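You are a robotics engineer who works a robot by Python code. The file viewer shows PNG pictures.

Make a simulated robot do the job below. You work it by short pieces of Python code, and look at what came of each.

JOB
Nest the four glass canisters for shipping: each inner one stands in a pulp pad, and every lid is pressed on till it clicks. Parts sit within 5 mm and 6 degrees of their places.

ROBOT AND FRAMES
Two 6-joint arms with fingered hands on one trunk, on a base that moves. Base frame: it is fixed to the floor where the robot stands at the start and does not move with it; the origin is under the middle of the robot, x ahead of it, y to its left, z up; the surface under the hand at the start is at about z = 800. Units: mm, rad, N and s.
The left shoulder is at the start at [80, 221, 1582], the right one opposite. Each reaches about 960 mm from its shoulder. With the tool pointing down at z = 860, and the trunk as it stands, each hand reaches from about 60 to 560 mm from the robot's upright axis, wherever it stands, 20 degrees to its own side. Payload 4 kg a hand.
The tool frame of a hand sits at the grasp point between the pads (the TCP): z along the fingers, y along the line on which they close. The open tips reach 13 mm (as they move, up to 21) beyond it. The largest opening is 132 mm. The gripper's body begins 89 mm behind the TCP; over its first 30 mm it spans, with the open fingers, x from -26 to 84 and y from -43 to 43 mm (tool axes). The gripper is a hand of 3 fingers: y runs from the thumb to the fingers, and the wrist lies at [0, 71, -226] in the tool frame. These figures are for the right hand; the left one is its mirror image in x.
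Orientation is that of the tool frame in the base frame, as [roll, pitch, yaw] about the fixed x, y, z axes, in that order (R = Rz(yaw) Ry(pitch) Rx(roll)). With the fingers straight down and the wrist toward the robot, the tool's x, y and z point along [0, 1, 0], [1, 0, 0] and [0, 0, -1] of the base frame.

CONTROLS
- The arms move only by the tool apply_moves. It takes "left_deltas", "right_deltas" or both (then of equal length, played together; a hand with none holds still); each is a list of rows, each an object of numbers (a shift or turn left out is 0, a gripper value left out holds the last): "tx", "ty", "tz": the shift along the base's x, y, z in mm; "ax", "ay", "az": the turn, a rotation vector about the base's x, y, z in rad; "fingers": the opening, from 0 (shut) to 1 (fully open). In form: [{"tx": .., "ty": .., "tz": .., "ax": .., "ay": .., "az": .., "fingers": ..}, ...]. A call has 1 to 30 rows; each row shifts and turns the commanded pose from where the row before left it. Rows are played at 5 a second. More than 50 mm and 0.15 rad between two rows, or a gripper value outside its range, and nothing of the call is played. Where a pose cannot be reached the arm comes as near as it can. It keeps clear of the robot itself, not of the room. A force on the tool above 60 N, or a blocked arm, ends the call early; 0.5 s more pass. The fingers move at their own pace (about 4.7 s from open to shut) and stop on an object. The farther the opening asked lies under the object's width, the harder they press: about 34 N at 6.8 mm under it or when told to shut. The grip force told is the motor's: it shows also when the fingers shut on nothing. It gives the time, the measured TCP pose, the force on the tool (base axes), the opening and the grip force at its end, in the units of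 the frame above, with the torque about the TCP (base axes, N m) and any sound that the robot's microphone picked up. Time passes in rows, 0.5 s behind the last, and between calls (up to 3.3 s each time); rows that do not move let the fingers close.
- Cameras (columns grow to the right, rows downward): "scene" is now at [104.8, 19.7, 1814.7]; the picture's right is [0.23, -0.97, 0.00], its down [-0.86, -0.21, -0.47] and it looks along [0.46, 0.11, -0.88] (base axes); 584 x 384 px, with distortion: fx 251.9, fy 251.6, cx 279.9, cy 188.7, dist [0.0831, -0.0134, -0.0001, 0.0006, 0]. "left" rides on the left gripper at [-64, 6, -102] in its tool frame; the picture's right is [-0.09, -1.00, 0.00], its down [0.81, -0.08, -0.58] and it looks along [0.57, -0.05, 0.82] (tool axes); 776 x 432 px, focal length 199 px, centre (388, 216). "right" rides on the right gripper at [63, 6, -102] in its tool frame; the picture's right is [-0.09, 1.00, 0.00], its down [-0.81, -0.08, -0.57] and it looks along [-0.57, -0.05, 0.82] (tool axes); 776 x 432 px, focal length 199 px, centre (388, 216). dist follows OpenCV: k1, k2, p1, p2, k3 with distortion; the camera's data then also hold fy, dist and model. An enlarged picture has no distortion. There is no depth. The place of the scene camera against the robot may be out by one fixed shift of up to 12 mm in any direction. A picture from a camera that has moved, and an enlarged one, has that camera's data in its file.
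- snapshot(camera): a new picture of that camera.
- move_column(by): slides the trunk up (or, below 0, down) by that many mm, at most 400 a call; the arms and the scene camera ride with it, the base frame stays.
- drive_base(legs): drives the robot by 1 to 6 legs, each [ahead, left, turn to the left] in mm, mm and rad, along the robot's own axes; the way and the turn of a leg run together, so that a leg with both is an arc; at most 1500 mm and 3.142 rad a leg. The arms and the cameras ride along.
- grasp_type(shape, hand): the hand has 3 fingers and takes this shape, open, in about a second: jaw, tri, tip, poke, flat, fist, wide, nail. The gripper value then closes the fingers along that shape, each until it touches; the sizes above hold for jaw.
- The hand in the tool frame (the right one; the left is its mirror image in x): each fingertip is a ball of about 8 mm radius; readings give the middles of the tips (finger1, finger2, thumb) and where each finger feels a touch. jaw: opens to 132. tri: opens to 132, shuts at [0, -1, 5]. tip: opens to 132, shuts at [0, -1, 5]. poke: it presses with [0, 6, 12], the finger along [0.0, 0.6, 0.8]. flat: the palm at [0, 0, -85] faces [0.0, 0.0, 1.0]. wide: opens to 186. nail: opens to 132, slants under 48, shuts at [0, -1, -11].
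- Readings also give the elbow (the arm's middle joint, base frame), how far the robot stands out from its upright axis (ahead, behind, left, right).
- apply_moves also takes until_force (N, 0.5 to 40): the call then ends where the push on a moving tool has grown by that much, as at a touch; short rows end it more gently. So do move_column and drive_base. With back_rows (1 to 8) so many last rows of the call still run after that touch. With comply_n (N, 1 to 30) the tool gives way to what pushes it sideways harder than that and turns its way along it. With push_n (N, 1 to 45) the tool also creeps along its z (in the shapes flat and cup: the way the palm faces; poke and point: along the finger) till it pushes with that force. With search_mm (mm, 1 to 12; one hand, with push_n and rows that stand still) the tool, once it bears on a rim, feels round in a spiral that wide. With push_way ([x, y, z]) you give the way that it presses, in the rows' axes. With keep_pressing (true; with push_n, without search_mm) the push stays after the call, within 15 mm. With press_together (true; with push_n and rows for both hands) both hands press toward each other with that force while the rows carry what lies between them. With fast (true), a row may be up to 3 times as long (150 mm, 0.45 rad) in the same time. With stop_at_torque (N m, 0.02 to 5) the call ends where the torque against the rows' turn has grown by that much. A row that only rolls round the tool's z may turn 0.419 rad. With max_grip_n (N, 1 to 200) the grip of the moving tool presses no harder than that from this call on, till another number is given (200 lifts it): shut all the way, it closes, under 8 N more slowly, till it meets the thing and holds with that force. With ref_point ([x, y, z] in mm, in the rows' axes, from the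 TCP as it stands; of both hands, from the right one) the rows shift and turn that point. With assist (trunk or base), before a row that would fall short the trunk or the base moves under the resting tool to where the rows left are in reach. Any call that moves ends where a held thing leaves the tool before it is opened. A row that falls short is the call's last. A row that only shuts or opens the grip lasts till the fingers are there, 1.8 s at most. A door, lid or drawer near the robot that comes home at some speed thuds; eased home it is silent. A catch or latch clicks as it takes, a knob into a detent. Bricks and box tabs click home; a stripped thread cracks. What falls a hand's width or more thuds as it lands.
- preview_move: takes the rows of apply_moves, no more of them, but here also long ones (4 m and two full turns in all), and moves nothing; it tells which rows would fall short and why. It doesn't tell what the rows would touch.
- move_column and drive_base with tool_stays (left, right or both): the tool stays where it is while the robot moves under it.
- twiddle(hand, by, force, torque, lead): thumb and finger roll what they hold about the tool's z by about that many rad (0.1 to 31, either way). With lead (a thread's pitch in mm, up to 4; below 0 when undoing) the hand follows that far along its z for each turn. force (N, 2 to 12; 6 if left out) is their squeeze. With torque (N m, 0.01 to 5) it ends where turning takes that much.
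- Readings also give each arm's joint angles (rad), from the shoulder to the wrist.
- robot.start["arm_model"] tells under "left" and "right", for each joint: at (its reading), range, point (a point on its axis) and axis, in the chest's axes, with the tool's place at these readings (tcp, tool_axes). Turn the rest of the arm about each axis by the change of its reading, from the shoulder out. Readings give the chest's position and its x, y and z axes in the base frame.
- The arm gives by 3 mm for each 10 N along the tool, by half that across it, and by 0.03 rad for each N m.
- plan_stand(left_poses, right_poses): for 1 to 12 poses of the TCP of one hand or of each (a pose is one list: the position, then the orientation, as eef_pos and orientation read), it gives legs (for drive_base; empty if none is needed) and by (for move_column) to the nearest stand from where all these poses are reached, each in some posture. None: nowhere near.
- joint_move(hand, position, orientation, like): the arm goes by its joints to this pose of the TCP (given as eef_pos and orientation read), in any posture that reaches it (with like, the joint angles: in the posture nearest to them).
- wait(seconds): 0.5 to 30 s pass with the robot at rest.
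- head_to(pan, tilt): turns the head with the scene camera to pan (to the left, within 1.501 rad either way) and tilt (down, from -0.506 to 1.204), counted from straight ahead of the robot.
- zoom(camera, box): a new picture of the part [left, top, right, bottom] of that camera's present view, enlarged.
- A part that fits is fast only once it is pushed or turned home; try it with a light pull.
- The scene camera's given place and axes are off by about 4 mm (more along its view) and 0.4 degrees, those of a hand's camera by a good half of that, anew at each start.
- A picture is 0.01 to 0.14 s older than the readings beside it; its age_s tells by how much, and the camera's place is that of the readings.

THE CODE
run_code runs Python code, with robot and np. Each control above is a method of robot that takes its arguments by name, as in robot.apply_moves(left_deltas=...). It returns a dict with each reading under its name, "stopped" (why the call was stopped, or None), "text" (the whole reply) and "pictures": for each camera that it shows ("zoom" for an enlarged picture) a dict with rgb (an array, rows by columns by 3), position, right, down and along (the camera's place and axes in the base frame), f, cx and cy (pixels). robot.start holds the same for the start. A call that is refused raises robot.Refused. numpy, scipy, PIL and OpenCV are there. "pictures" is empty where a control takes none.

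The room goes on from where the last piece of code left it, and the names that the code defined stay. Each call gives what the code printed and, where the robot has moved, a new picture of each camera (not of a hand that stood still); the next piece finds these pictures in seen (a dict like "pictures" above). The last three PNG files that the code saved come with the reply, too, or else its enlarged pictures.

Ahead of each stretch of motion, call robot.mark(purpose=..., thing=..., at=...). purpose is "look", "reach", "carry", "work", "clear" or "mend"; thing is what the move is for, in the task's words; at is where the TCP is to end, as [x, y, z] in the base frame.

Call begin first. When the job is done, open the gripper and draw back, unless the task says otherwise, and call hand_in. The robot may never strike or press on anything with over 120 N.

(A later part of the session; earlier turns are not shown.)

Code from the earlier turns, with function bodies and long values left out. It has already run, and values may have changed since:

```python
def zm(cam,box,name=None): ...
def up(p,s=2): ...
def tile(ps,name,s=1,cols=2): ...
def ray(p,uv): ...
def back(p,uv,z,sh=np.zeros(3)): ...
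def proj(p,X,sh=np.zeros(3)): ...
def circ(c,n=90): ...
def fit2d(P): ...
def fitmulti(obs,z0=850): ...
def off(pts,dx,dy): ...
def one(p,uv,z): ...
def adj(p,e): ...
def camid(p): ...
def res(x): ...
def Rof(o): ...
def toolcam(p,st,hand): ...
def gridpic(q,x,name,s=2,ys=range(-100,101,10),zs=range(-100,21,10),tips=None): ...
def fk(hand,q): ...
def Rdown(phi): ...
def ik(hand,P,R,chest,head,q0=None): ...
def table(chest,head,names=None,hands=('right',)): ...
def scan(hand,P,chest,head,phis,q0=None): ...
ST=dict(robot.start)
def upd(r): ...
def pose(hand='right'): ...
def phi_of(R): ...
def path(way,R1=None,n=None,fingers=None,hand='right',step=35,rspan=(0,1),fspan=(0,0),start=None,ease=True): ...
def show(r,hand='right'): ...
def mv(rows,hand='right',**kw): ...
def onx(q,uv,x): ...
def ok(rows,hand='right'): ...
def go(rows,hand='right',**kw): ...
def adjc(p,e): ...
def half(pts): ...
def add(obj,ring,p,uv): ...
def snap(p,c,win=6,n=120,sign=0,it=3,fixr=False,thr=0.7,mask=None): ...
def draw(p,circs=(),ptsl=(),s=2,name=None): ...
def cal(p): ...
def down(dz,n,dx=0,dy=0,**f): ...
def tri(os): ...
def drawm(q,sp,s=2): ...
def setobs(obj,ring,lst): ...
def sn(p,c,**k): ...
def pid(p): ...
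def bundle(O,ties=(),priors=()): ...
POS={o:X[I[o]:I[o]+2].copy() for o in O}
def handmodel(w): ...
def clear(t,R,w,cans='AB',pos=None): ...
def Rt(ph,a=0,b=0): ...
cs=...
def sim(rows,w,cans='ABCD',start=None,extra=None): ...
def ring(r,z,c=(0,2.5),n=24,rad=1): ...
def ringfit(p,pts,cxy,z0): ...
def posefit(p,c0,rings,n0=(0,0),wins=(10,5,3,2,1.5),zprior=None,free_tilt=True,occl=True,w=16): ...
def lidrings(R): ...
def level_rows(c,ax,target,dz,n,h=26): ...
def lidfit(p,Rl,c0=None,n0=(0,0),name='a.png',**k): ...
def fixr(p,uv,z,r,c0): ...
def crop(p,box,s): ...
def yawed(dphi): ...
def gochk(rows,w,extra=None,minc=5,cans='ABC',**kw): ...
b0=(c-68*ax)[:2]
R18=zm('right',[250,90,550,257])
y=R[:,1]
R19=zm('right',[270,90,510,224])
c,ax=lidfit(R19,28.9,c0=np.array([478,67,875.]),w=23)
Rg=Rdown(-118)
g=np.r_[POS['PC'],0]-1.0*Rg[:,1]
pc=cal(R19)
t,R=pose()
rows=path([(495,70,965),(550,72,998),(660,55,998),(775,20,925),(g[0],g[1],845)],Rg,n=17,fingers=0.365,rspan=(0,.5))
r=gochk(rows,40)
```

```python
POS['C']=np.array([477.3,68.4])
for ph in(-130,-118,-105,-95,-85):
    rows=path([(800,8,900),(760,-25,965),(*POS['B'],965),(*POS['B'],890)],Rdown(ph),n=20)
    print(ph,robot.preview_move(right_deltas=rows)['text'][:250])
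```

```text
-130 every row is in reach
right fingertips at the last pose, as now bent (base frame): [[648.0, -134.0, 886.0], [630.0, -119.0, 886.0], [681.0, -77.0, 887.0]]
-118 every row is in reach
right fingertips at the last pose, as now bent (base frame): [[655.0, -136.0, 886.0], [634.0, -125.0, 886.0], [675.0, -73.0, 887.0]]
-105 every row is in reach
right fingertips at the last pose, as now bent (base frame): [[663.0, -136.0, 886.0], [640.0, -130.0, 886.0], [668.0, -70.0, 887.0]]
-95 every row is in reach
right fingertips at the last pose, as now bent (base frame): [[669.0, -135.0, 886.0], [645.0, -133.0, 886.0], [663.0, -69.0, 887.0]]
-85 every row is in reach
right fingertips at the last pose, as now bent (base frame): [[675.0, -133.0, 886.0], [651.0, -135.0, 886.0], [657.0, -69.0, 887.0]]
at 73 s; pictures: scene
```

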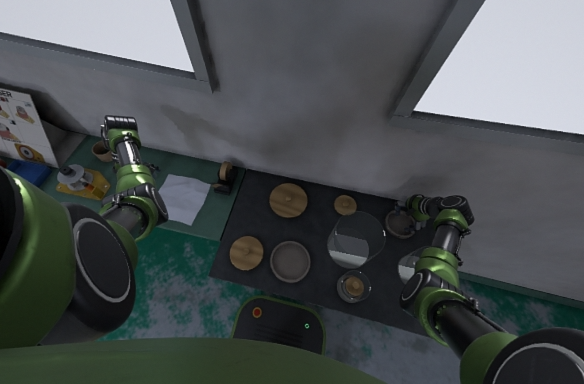

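```python
robot.mark(purpose='reach',thing='middle pulp pad',at=[805.5,11.3,819])
r=go([dict(tx=-.3,ty=-.6,tz=-5),dict(tz=-5),dict(tz=-5),dict(tz=-3)]+down(-10,7),until_force=2.5)
if pose()[0][2]<822:
    r=mv([dict(fingers=0.535)]+[dict()]*2)
    def held(r): return 'right_touch' in r and len(r['right_touch'])==3 and all(t is not None and len(t)==3 for t in r['right_touch'])
    if held(r):
        robot.mark(purpose='carry',thing='middle pulp pad',at=[662,-99,897])
        r=mv([dict(tz=3),dict(tz=7),dict(tz=12),dict(tz=14)])
        if held(r):
            t,R=pose(); g=np.r_[POS['B'],0]-4*R[:,1]
            r=gochk(path([(t[0]-4,t[1]-3,905),(765,-20,962),(700,-70,966),(g[0],g[1],957)],Rdown(-118),n=12),65,extra=ring(58,19,(0,4)))
            R21=zm('right',[220,70,570,275]); draw(R21,name='a.png')
```

```text
stopped: stopped in row 11 (right hand): the force on the tool changed by as much as was asked; the commanded pose now lies on the row's line, as far along as the tool got
  eef_pos [805.8, 10.8, 818.2]
  orientation [3.136, 0.004, -0.488]
  contact_force [-0.7, 0.5, 0.5]
  torque [0.01, 0.0, 0.0]
  width 48.6
  grasp_force 0.0
  fingertips [[12.6, 31.7, 4.7], [-12.0, 32.3, 4.9], [0.6, -33.0, 4.3]]
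  joint angles [0.433, 0.37, 0.0, 0.86, 0.744, -1.051, 1.662]
  * right joints allow a turn about the tool's z of [0.873, -0.698]
  * stopped in row 11 (right hand) the force on the tool changed by as much as was asked; the commanded pose now lies on the row's line, as far along as the tool got
stopped: None
  eef_pos [807.7, 13.0, 822.3]
  orientation [-3.13, 0.001, -0.489]
  contact_force [1.4, 2.7, 6.3]
  torque [0.42, -0.18, 0.03]
  width 63.4
  grasp_force 0.1
  fingertips [[12.2, 42.1, 6.2], [-12.1, 43.0, 6.3], [-0.1, -37.1, 3.7]]
  joint angles [0.436, 0.368, 0.0, 0.869, 0.761, -1.054, 1.651]
  * left_mean force [0.06, 0.02, 0.14]
  * right_mean force [0.29, 0.94, 5.04]
  * right_touch [[15.6, 49.9, 9.2], [-15.9, 48.9, 9.8], [4.6, -41.9, 10.4]]
  * right joints allow a turn about the tool's z of [0.873, -0.698]
stopped: None
  eef_pos [805.3, 11.5, 853.9]
  orientation [3.137, 0.003, -0.49]
  contact_force [-0.4, 0.8, 0.0]
  torque [-0.02, 0.0, 0.0]
  width 71.4
  grasp_force 0.0
  fingertips [[12.1, 42.3, 4.6], [-11.8, 43.8, 5.0], [0.4, -44.7, 4.1]]
  joint angles [0.431, 0.314, 0.0, 1.058, 0.696, -1.154, 1.766]
  * right joints allow a turn about the tool's z of [0.873, -1.222]
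at 84 s; pictures: scene, right
```

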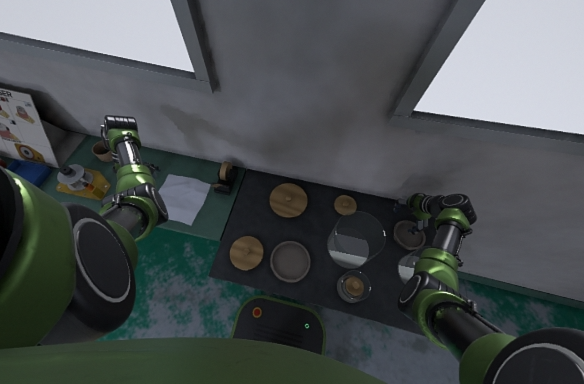

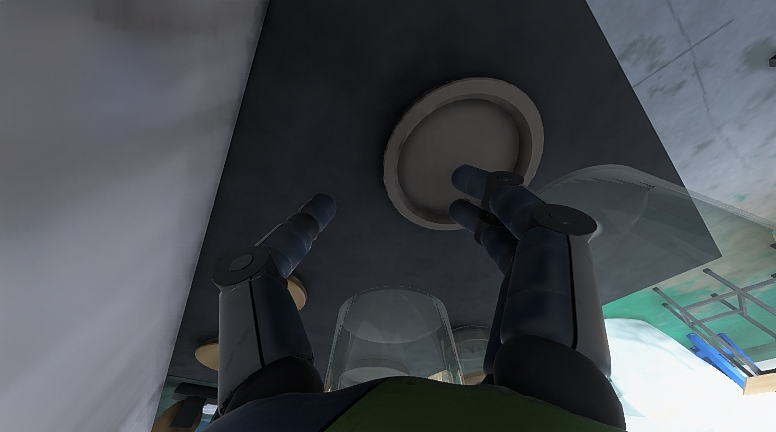

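```python
R22=zm('right',[320,60,620,250]); pc=cal(R22)
c0,_=one(cal(seen['right']),[(475,95),(398,175),(455,224),(533,140)],814.3)
cp,e=snap(pc,c0,win=6,sign=1); print(c0,cp,len(e)); POS['PC']=cp[:2].copy()
Rg=Rt(-110,-0.8,0); g=np.r_[POS['PC'],0]-1.0*Rg[:,1]
robot.mark(purpose='mend',thing='middle pulp pad',at=[float(g[0]),float(g[1]),819])
r=gochk(path([(g[0]+6,g[1]+12,850),(g[0],g[1],834)],Rg,n=6,fingers=0.38),55)
if r:
    R23=zm('right',[240,80,540,260]); cp,e=snap(cal(R23),cp,win=8,sign=1); t,R=pose(); print(cp,R.T@(cp[:3]-t))
    d=cp[:2]-1.0*R[:2,1]-t[:2]
    r=go(down(-9,3,float(d[0]),float(d[1]))+down(-10,7),until_force=2.5)
    if pose()[0][2]<822:
        r=mv([dict(fingers=0.47)]+[dict()]*3)
        R24=zm('right',[200,80,580,290]); draw(R24,name='a.png')
```

```text
[780.1 -35.3 814.3  49.2] [781.8065 -33.6    814.3     50.0098] 92
{'A': (106.7, 'lug', 0), 'B': (24.5, 'f2', 5), 'C': (238.7, 'lug', 5)}
stopped: None
  eef_pos [781.5, -32.1, 835.2]
  orientation [3.13, -0.006, -0.345]
  contact_force [-0.6, -0.1, 1.0]
  torque [0.01, 0.02, 0.02]
  width 48.9
  grasp_force 0.0
  fingertips [[11.7, 32.2, 5.7], [-11.9, 32.5, 6.0], [-0.7, -33.3, 3.4]]
  joint angles [0.532, 0.304, 0.0, 1.014, 0.717, -1.262, 1.534]
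  * right joints allow a turn about the tool's z of [1.047, -1.222]
[779.612  -33.4448 814.3     50.1396] [-1.4473  1.6618 20.9124]
stopped: stopped in row 10 (right hand): the force on the tool changed by as much as was asked; the commanded pose now lies on the row's line, as far along as the tool got
  eef_pos [782.0, -32.5, 819.4]
  orientation [3.13, -0.005, -0.345]
  contact_force [-0.2, -0.1, -0.9]
  torque [0.01, 0.01, 0.0]
  width 49.3
  grasp_force 0.0
  fingertips [[11.8, 32.4, 6.5], [-11.9, 32.5, 6.0], [-0.7, -33.3, 3.4]]
  joint angles [0.532, 0.325, 0.0, 0.932, 0.73, -1.216, 1.491]
  * right joints allow a turn about the tool's z of [1.047, -0.873]
  * stopped in row 10 (right hand) the force on the tool changed by as much as was asked; the commanded pose now lies on the row's line, as far along as the tool got
stopped: None
  eef_pos [781.7, -32.4, 819.4]
  orientation [3.13, -0.005, -0.345]
  contact_force [0.7, 0.4, 1.5]
  torque [0.06, 0.0, -0.03]
  width 60.3
  grasp_force 0.1
  fingertips [[12.3, 38.3, 4.8], [-12.1, 38.4, 4.5], [0.9, -39.0, 4.0]]
  joint angles [0.532, 0.325, 0.0, 0.93, 0.731, -1.216, 1.491]
  * left_mean force [-0.13, 0.01, 0.03]
  * right_mean force [-0.02, 0.09, 0.49]
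  * right_touch [[15.9, 45.0, 8.4], [-15.7, 44.7, 8.7], [-3.9, -47.0, 6.3]]
  * right joints allow a turn about the tool's z of [1.047, -0.873]
at 90 s; pictures: scene, right, a.png
```

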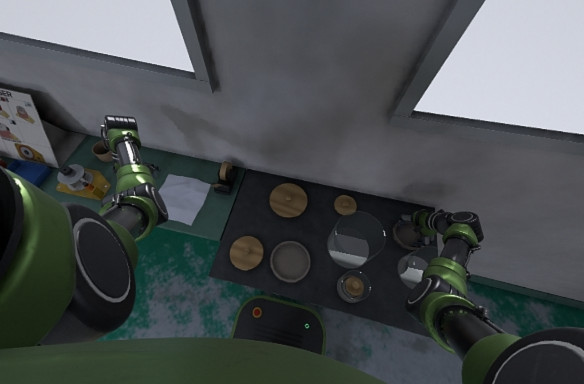

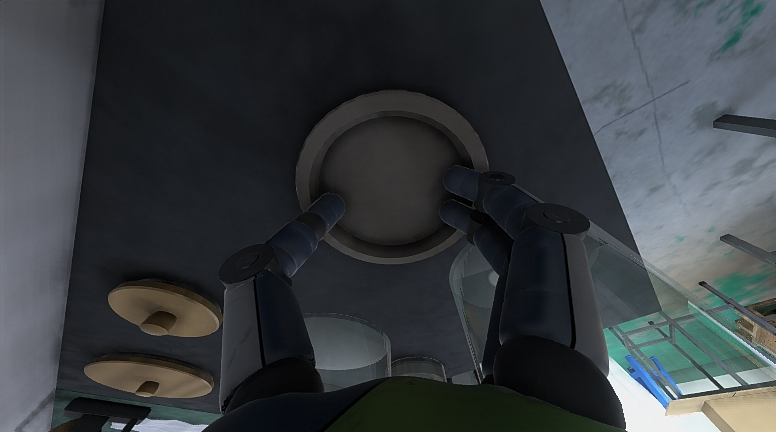

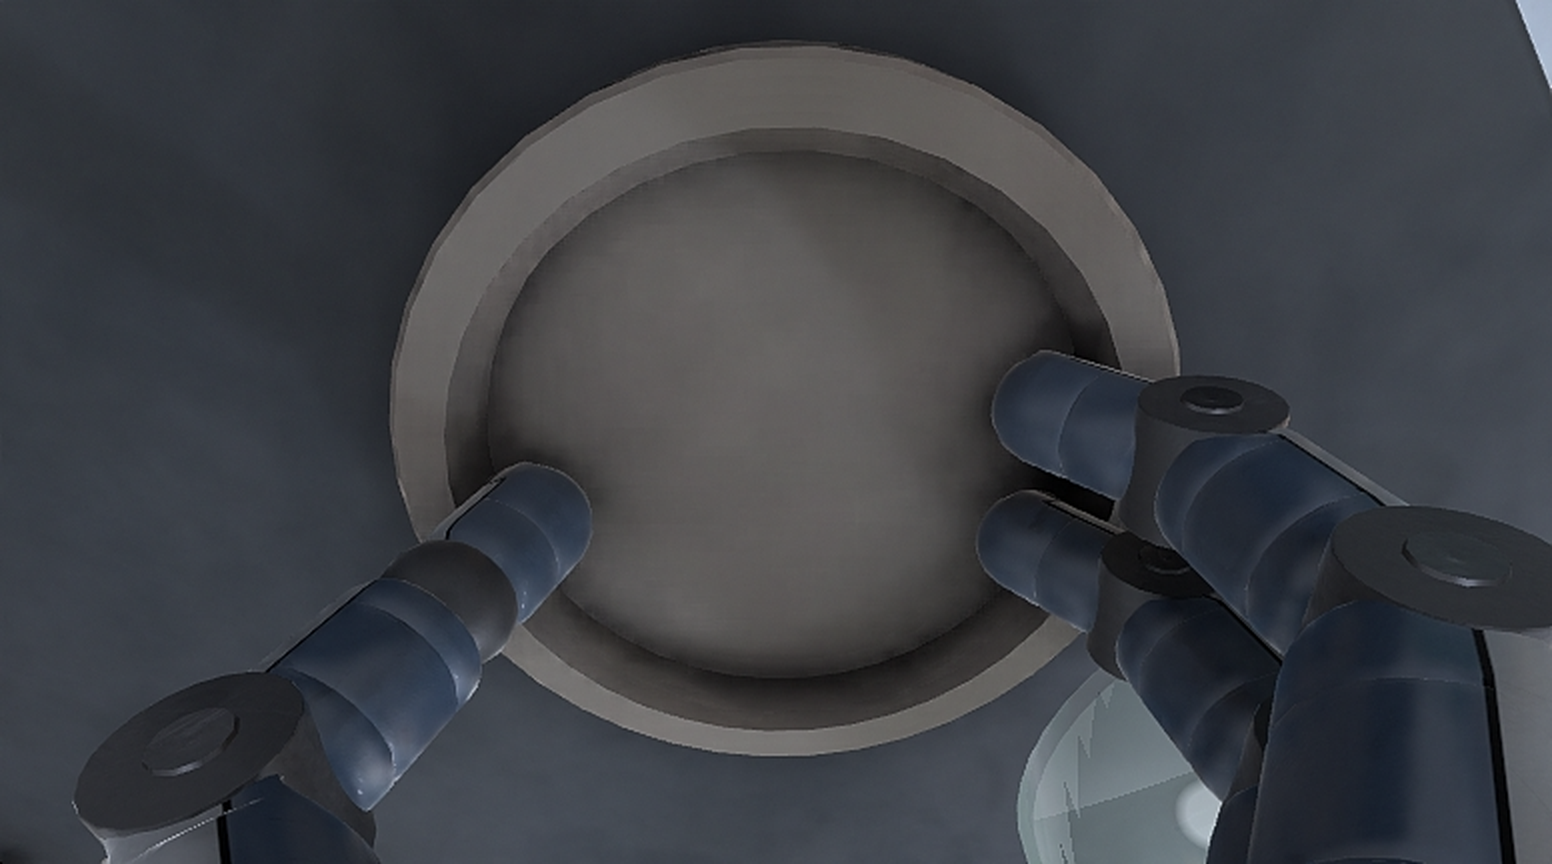

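```python
robot.mark(purpose='carry',thing='middle pulp pad',at=[660,-102,897])
r=mv([dict(tz=2),dict(tz=4),dict(tz=7),dict(tz=8)])
if held(r):
    t,R=pose(); g=np.r_[POS['B'],0]-1*R[:,1]
    r=gochk(path([(t[0],t[1],900),(t[0]-8,t[1]-5,950),(735,-60,968),(690,-86,966),(g[0],g[1],955)],None,n=14),61,extra=ring(58,19,(0,1)))
R21=zm('right',[220,70,570,275]); draw(R21,name='a.png');
```

```text
stopped: None
  eef_pos [779.8, -32.3, 838.6]
  orientation [3.132, -0.002, -0.349]
  contact_force [-0.9, -0.2, 0.4]
  torque [0.02, -0.01, -0.01]
  width 51.4
  grasp_force 0.0
  fingertips [[12.0, 34.7, 5.0], [-12.1, 33.5, 4.9], [0.8, -32.5, 3.8]]
  joint angles [0.531, 0.295, 0.0, 1.038, 0.712, -1.274, 1.546]
  * right joints allow a turn about the tool's z of [1.047, -1.222]
at 91 s; pictures: scene, right, a.png
```

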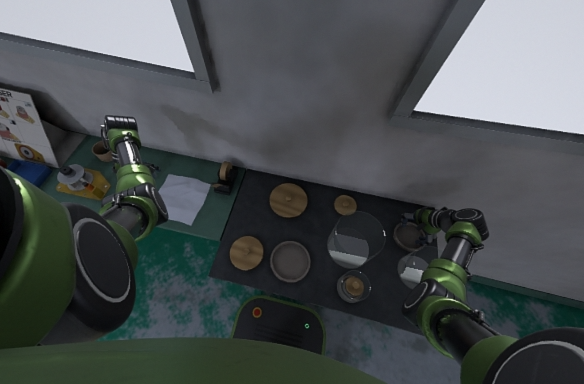

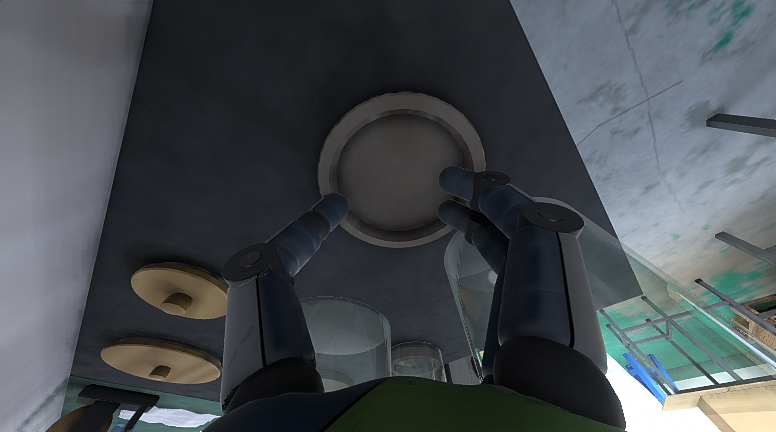

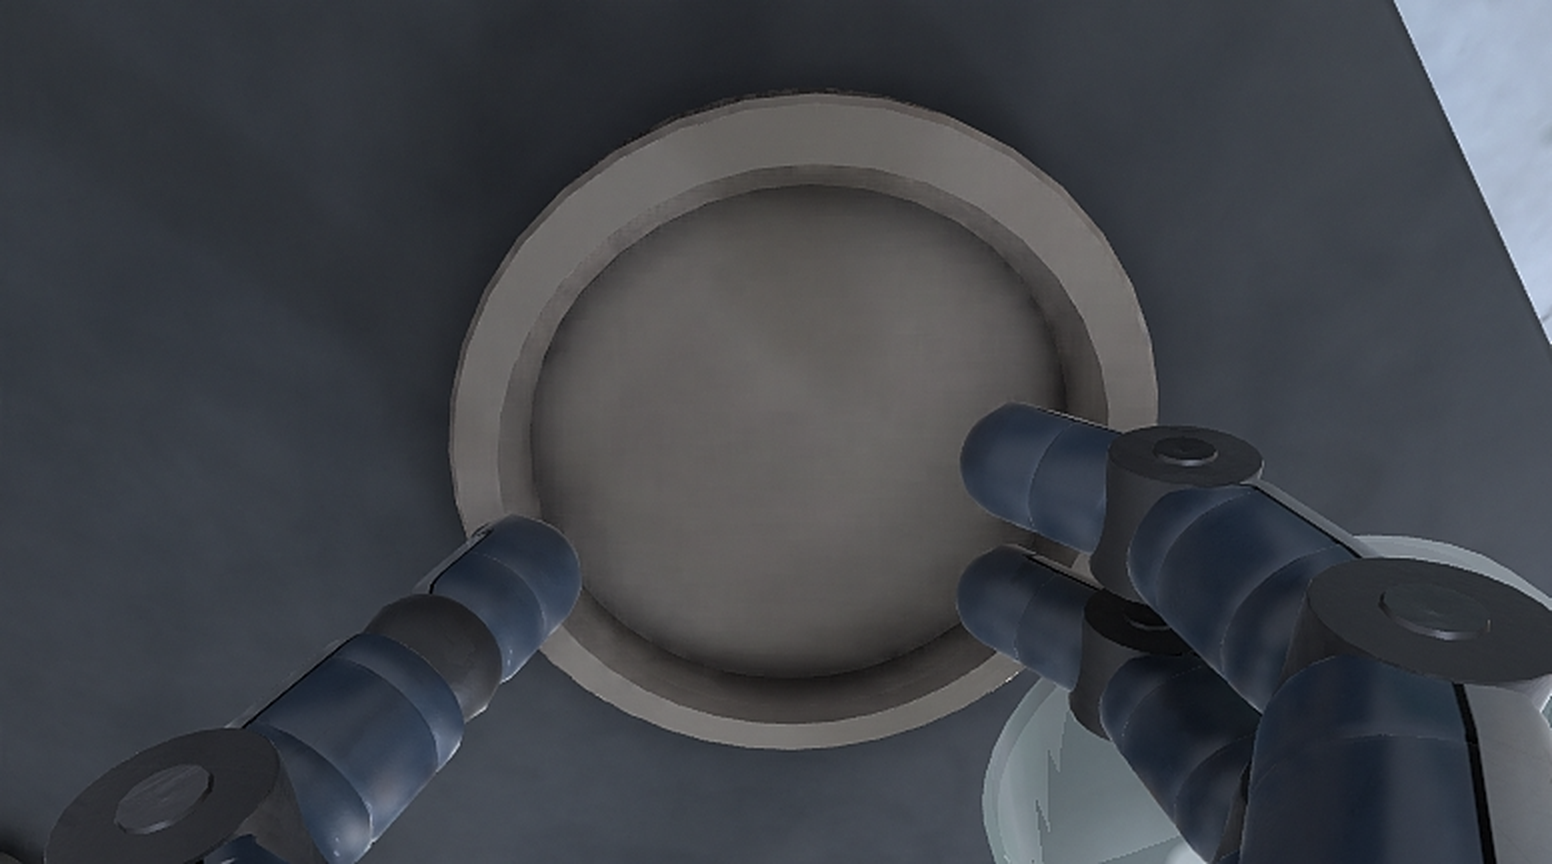

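```python
cp,e=snap(cal(R21),cp,win=10,sign=1); t,R=pose(); print(cp,len(e),R.T@(cp[:3]-t))
Rg=Rt(-110,-1.3,0); g=np.r_[cp[:2],0]-1.0*Rg[:,1]
robot.mark(purpose='mend',thing='middle pulp pad',at=[float(g[0]),float(g[1]),819])
r=go(path([(g[0],g[1],825)],Rg,n=4,fingers=0.39,ease=False)+down(-9,6),until_force=2.5)
if pose()[0][2]<822:
    r=mv([dict(fingers=0.503)]+[dict()]*2,push_n=3)
    R24=zm('right',[200,80,580,290]); draw(R24,name='a.png')
```

```text
[777.9469 -37.7489 814.3     49.6569] 102 [ 0.0733  5.5208 24.3543]
stopped: stopped in row 10 (right hand): the force on the tool changed by as much as was asked; the commanded pose now lies on the row's line, as far along as the tool got
  eef_pos [778.9, -37.4, 820.1]
  orientation [3.115, 0.007, -0.347]
  contact_force [-0.7, -0.5, 2.1]
  torque [0.05, 0.01, 0.04]
  width 50.7
  grasp_force 0.0
  fingertips [[11.8, 33.5, 6.1], [-12.2, 33.6, 4.9], [0.0, -34.4, 4.4]]
  joint angles [0.536, 0.33, 0.0, 0.927, 0.714, -1.229, 1.503]
  * right_touch [None, None, [3.3, -37.8, 14.8]]
  * right joints allow a turn about the tool's z of [1.047, -0.873]
  * stopped in row 10 (right hand) the force on the tool changed by as much as was asked; the commanded pose now lies on the row's line, as far along as the tool got
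stopped: None
  eef_pos [779.6, -36.5, 822.2]
  orientation [3.113, 0.006, -0.346]
  contact_force [-1.2, 1.2, 4.4]
  torque [-0.08, 0.02, 0.01]
  width 64.6
  grasp_force 0.1
  fingertips [[12.9, 39.8, 5.1], [-11.7, 39.4, 4.8], [0.1, -42.0, 3.2]]
  joint angles [0.534, 0.328, 0.0, 0.937, 0.709, -1.234, 1.511]
  * left_mean force [0.1, 0.13, 0.31]
  * right_mean force [-0.35, 1.36, 5.05]
  * right_touch [[15.8, 46.4, 8.9], [-16.0, 46.4, 9.4], [3.2, -48.0, 9.8]]
  * right joints allow a turn about the tool's z of [1.047, -0.873]
at 97 s; pictures: scene, right, a.png
```

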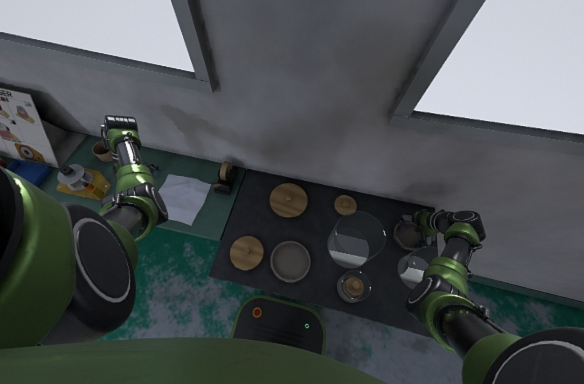

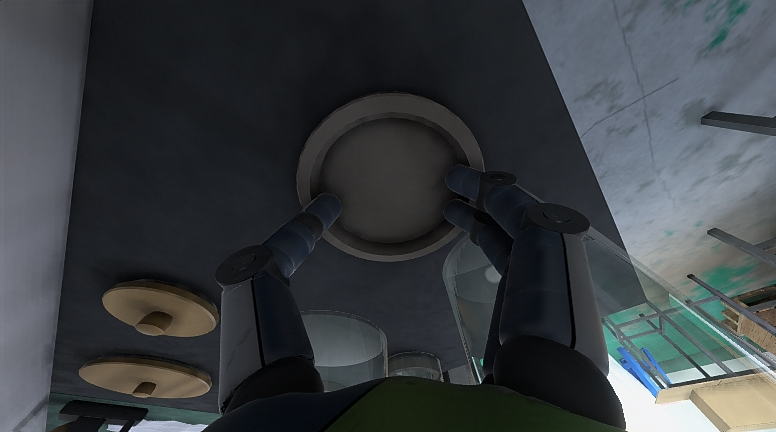

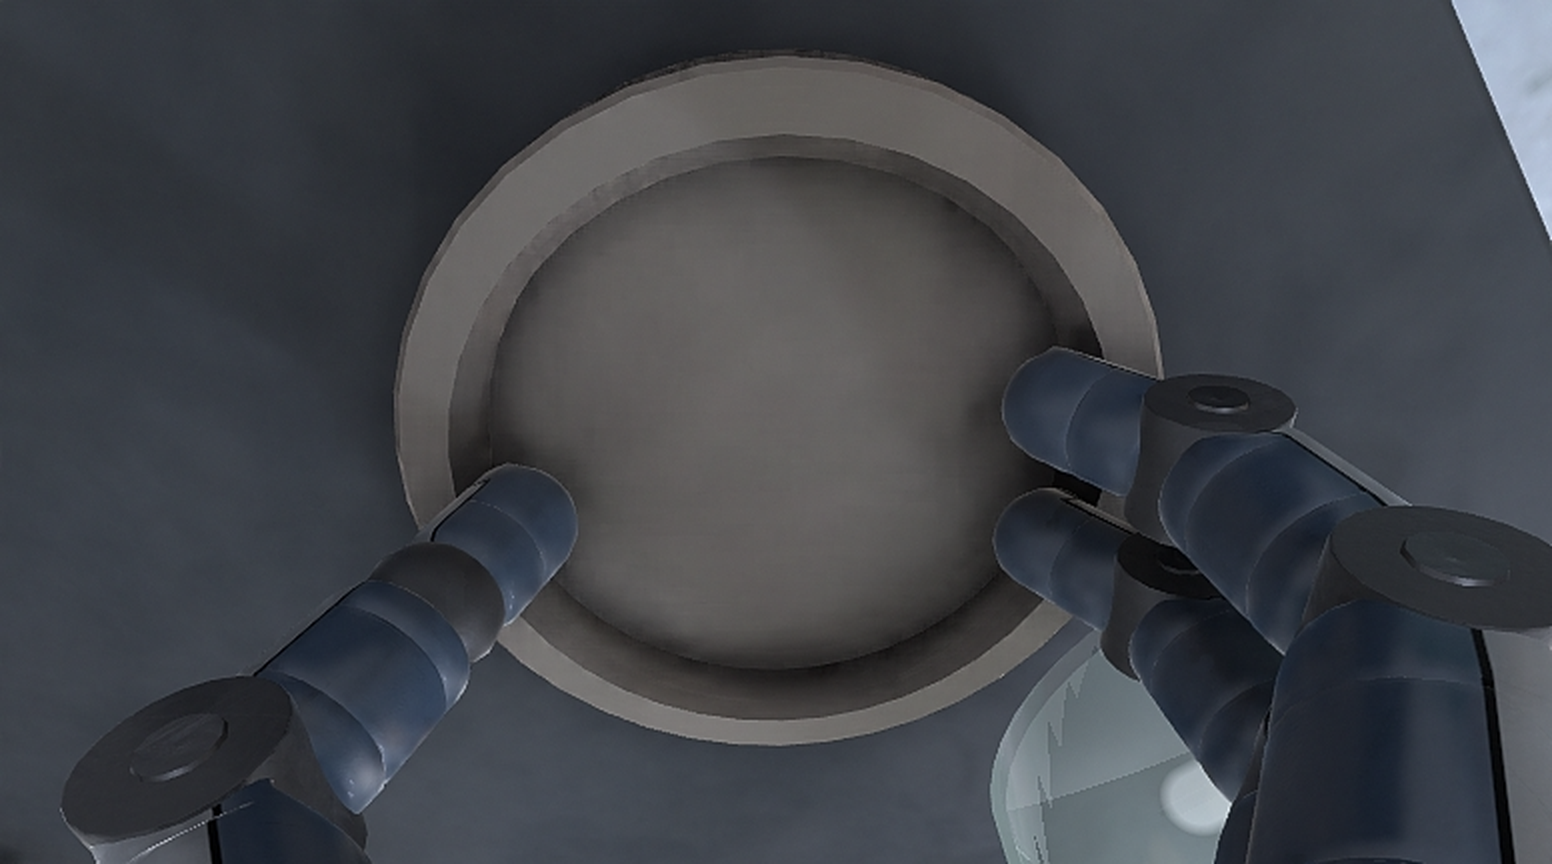

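```python
def brief(r): print(r['time_s'],r['right_eef_pos'],'w',r['right_width'],'g',r['right_grasp_force'],'F',r.get('right_mean force',r['right_contact_force']),'T',r['right_torque'],'\n   tips',r['right_fingertips'],'touch',r.get('right_touch'),r.get('heard',''),r['stopped'] or '')
for i in range(3):
    r=upd(robot.wait(seconds=0.5)); brief(r)
R25=zm('right',[200,80,580,290])
def padfit(p,rin,c0=None,w=60):
    t,R=pose()
    if c0 is None: c0=t+R@[0,0,7]
    best=None
    for dz in(-3,0,3):
        o=posefit(cal(p),c0+[0,0,dz],[(rin,0,'all'),(rin+8.1,-1.5,'far')],w=w)
        if best is None or o[4][0]>best[4][0]: best=o
    c,ax,e,m,n=best; print('pad top',c.round(2),'tool',(R.T@(c-t)).round(2),'axis',ax.round(3),n); return c,ax,e,m
c,ax,e,m=padfit(R25,49.8); draw(R25,[],[m,e],name='a.png')
tile([zm('right',[270,170,370,240]),zm('right',[425,150,545,240])],'b.png')
```

```text
97.0 [779.8, -36.5, 822.6] w 65.1 g 0.0 F [-0.55, 0.97, 4.63] T [-0.19, 0.06, 0.03] 
   tips [[12.9, 39.8, 5.1], [-11.7, 40.7, 4.6], [0.0, -41.1, 3.3]] touch [[15.6, 47.7, 9.8], [-15.7, 48.0, 9.1], [2.2, -47.7, 9.5]]  
97.7 [777.9, -36.0, 823.0] w 67.6 g 0.0 F [-0.1, 0.2, 6.66] T [-0.14, 0.06, -0.02] 
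   tips [[11.8, 41.3, 6.2], [-12.5, 42.0, 5.3], [0.3, -42.0, 3.7]] touch [[14.9, 47.2, 9.4], [-14.6, 46.4, 10.2], [1.2, -48.1, 11.3]]  
98.3 [777.9, -36.1, 822.9] w 68.3 g 0.2 F [-0.09, 0.5, 6.97] T [-0.1, 0.09, 0.04] 
   tips [[12.0, 41.5, 4.2], [-12.5, 42.0, 5.3], [0.3, -42.9, 3.6]] touch [[16.2, 46.5, 9.4], [-16.0, 47.8, 10.2], [1.0, -48.6, 10.9]]  
pad top [779.67 -35.08 815.49] tool [ 1.33 -1.77  7.36] axis [ 0.004 -0.002  1.   ] (235, 237)
at 99 s; pictures: scene, right, a.png, b.png
```

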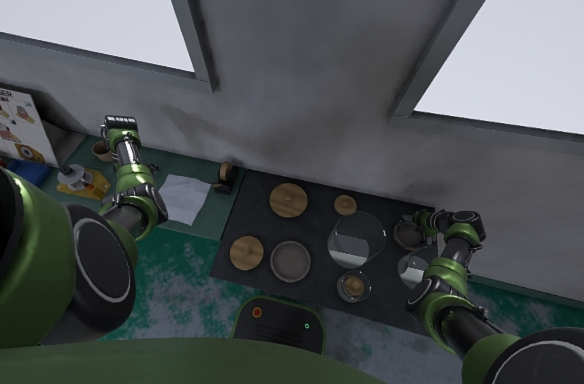

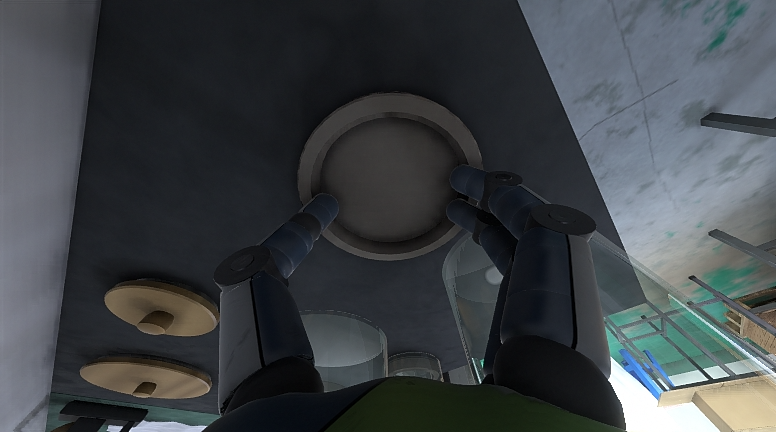

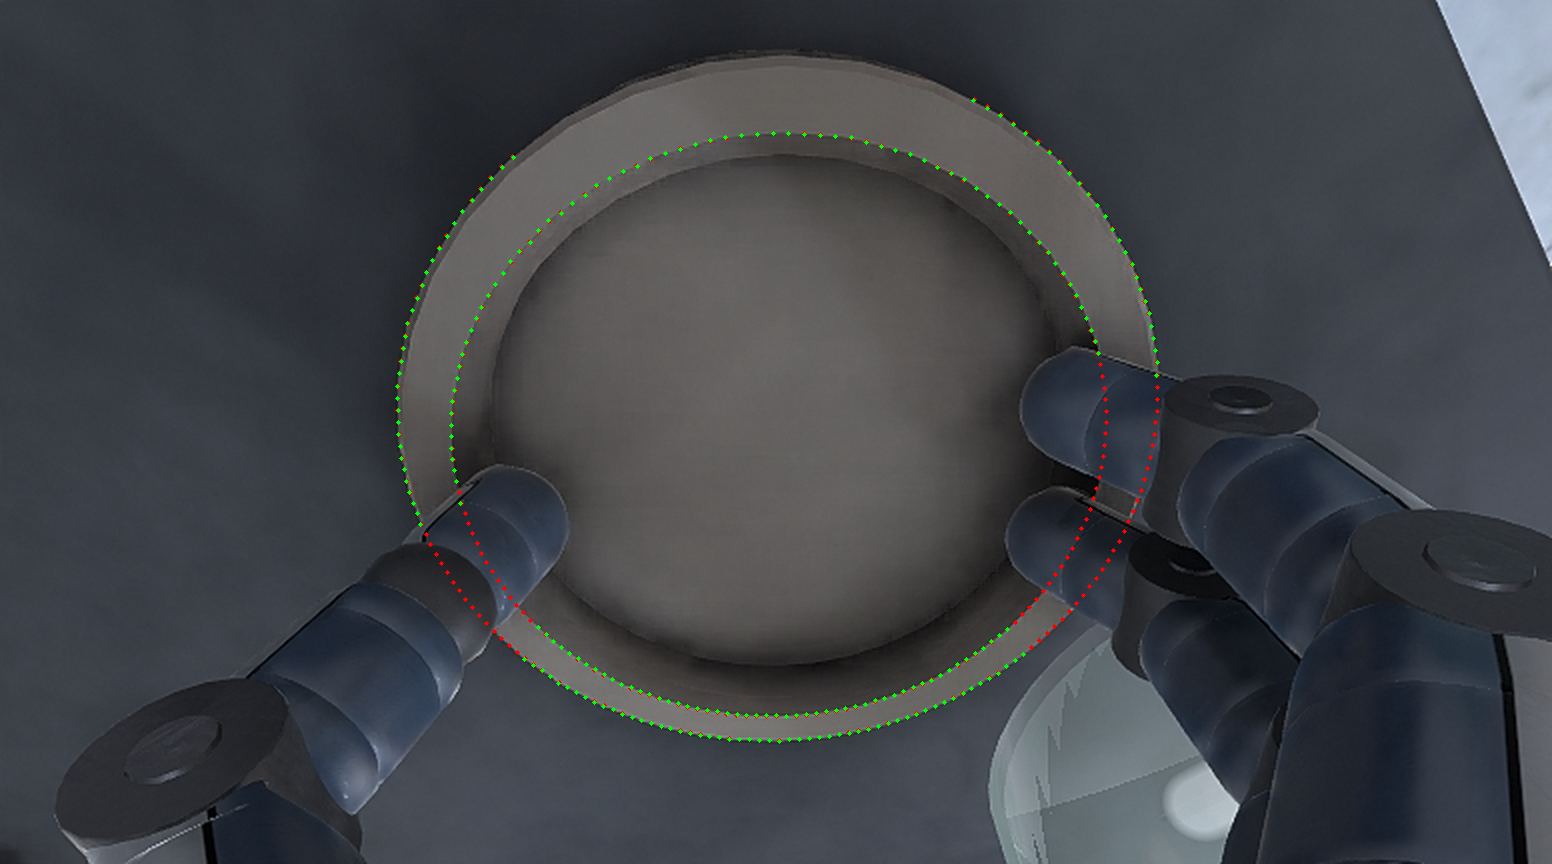

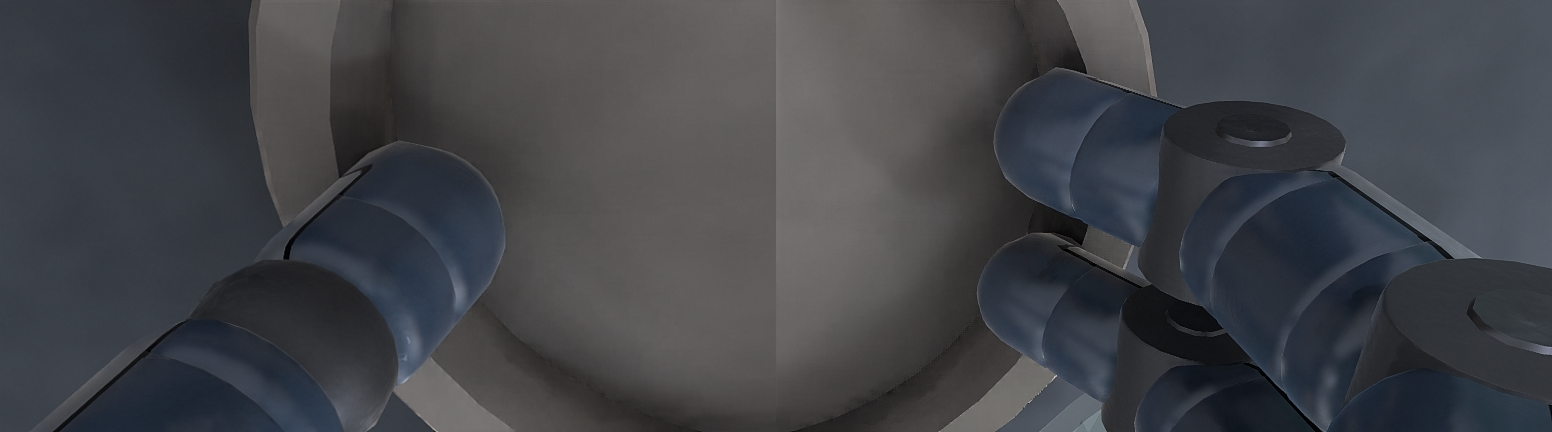

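```python
robot.mark(purpose='mend',thing='middle pulp pad',at=[779.5,-35,819])
t,R=pose()
r=go(path([(780,-34.5,834)],Rdown(-110),n=3,fingers=0.45,ease=False))
r=upd(robot.grasp_type(shape='nail',hand='right')); brief(r)
ims=[]
for f in(0.7,0.47):
    r=upd(robot.apply_moves(right_deltas=[dict(fingers=f)])); brief(r)
    p=zm('right',[180,90,620,335]); ims.append(p); NAILST=dict(ST)
    gridpic(toolcam(cal(p),ST,'right'),0,'g%d.png'%len(ims),tips=ST['right_fingertips'])
```

```text
stopped: stopped in row 3 (right hand): the held thing left the tool; the commanded pose is now the measured one
  eef_pos [780.1, -35.3, 830.1]
  orientation [3.14, 0.0, -0.348]
  contact_force [-0.3, -0.8, 0.3]
  torque [0.0, 0.01, 0.01]
  width 58.8
  grasp_force 0.0
  fingertips [[12.2, 37.2, 4.3], [-12.1, 37.6, 4.9], [0.7, -38.8, 4.2]]
  joint angles [0.545, 0.311, 0.0, 0.986, 0.731, -1.258, 1.511]
  * right joints allow a turn about the tool's z of [1.047, -1.047]
  * stopped in row 3 (right hand) the held thing left the tool; the commanded pose is now the measured one
100.8 [779.9, -35.3, 830.1] w 131.4 g 0.1 F [0.7, 0.1, 0.5] T [-0.03, 0.0, 0.0] 
   tips [[11.9, 72.1, 5.7], [-12.4, 72.9, 6.6], [-0.4, -74.3, 4.8]] touch None  
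102.3 [779.9, -35.3, 830.1] w 91.4 g 0.1 F [-0.13, 0.22, -0.01] T [-0.01, 0.0, -0.01] 
   tips [[12.0, 54.5, 5.1], [-12.1, 54.2, 5.4], [-0.5, -54.2, 4.2]] touch None  
103.8 [779.9, -35.3, 830.1] w 62.0 g 0.1 F [0.16, 0.0, 0.26] T [-0.04, 0.0, 0.01] 
   tips [[11.6, 37.6, -0.5], [-12.2, 38.0, -0.8], [0.5, -38.0, -2.4]] touch None
at 104 s; pictures: scene, right, g1.png, g2.png
```

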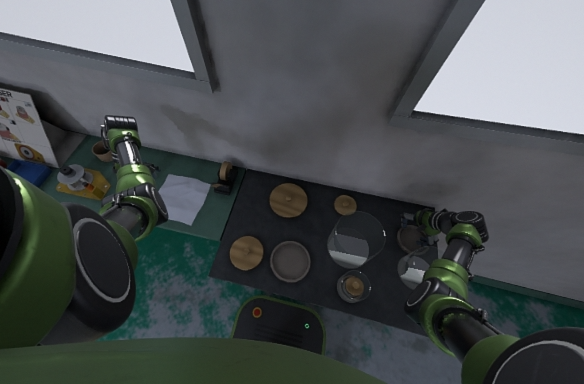

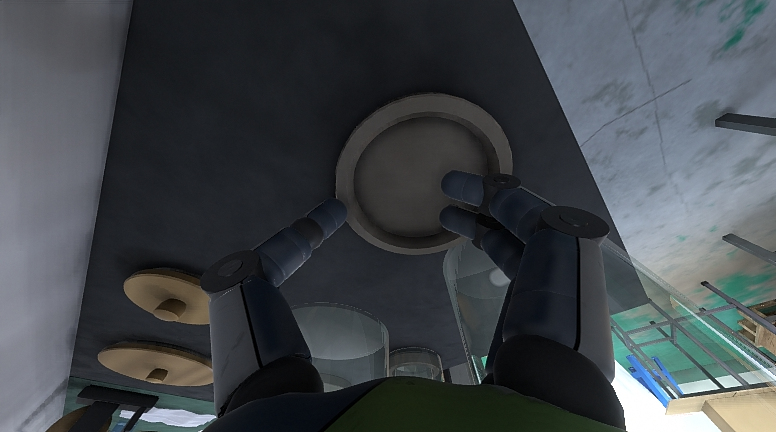

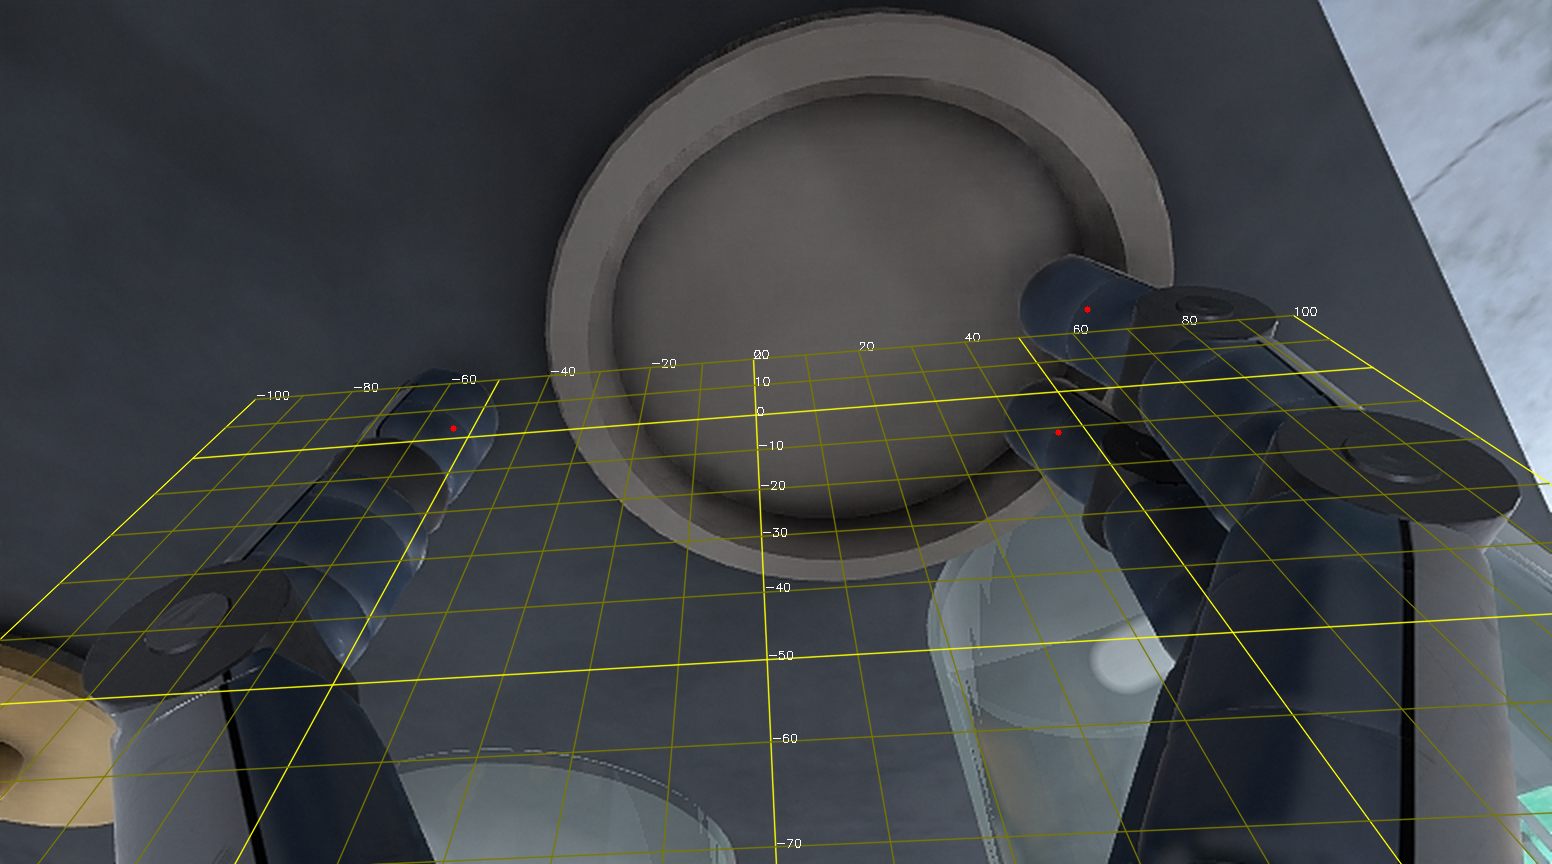

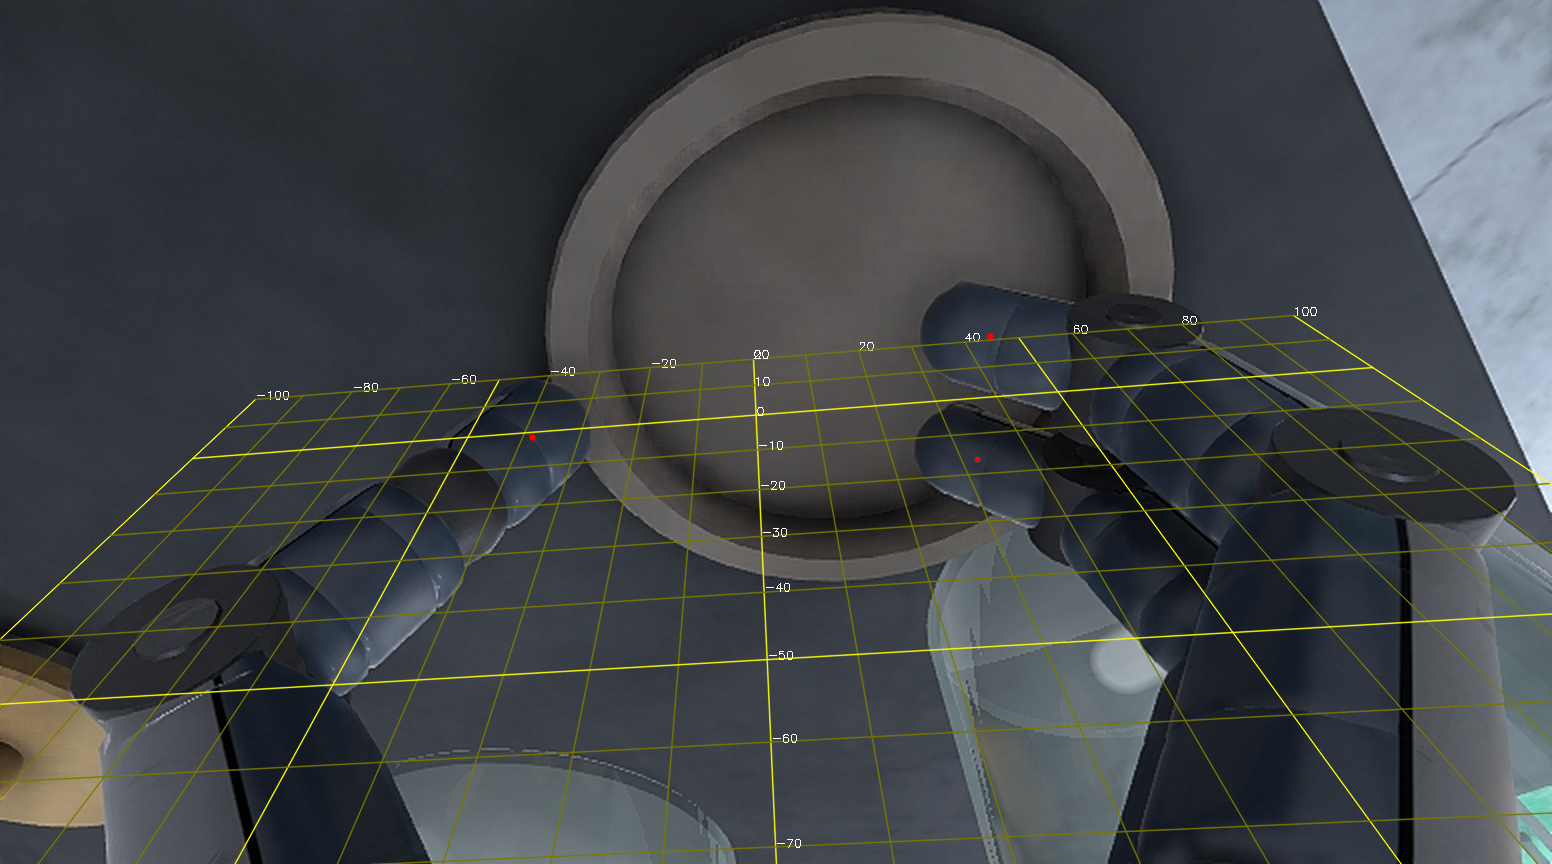

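```python
c0,_=one(cal(ims[1]),half([(880,76),(590,335),(830,558),(1125,240)]),814.3)
cp,e=snap(cal(ims[1]),c0,win=4,sign=1); t,R=pose(); print(cp,len(e),R.T@(cp[:3]-t),toolcam(ims[1],ST,'right')['position'])
Rg=Rt(-110,-0.8,0); g=np.r_[cp[:2],0]-0.8*Rg[:,1]
print(clear(np.r_[g[:2],813],Rg,100))
robot.mark(purpose='mend',thing='middle pulp pad',at=[float(g[0]),float(g[1]),813.5])
r=go(path([(g[0]+1,g[1]+3,829),(g[0],g[1],824)],Rg,n=4,ease=False)+down(-6,2)+down(-8,5),until_force=2.5)
R26=zm('right',[200,80,580,290]); c,ax,e,m=padfit(R26,49.8,c0=np.r_[cp[:2],814.5],w=75); draw(R26,[],[m,e],name='a.png');
```

```text
[771.9093 -51.9468 814.3     49.3178] 96 [-1.8348 18.3487 15.8292] [  64.0478    4.5858 -101.7928]
{'A': (120.9, 'lug'), 'B': (8.5, 'f2')}
stopped: stopped in row 11 (right hand): the force on the tool changed by as much as was asked; the commanded pose now lies on the row's line, as far along as the tool got
  eef_pos [772.6, -51.2, 814.0]
  orientation [3.126, -0.003, -0.348]
  contact_force [-0.1, 0.3, 0.8]
  torque [0.01, -0.01, 0.0]
  width 62.3
  grasp_force 0.1
  fingertips [[11.4, 38.7, -0.8], [-12.6, 39.1, -1.2], [-0.3, -40.3, -2.1]]
  joint angles [0.574, 0.319, 0.0, 0.925, 0.728, -1.234, 1.454]
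  * right_touch [[13.5, 46.7, 1.4], [-12.7, 49.2, 0.8], [4.6, -48.1, 1.5]]
  * right joints allow a turn about the tool's z of [1.222, -0.873]
  * stopped in row 11 (right hand) the force on the tool changed by as much as was asked; the commanded pose now lies on the row's line, as far along as the tool got
pad top [772.3  -51.01 814.6 ] tool [-0.35 -0.06 -0.6 ] axis [ 0.005 -0.003  1.   ] (235, 239)
at 107 s; pictures: scene, right, a.png
```

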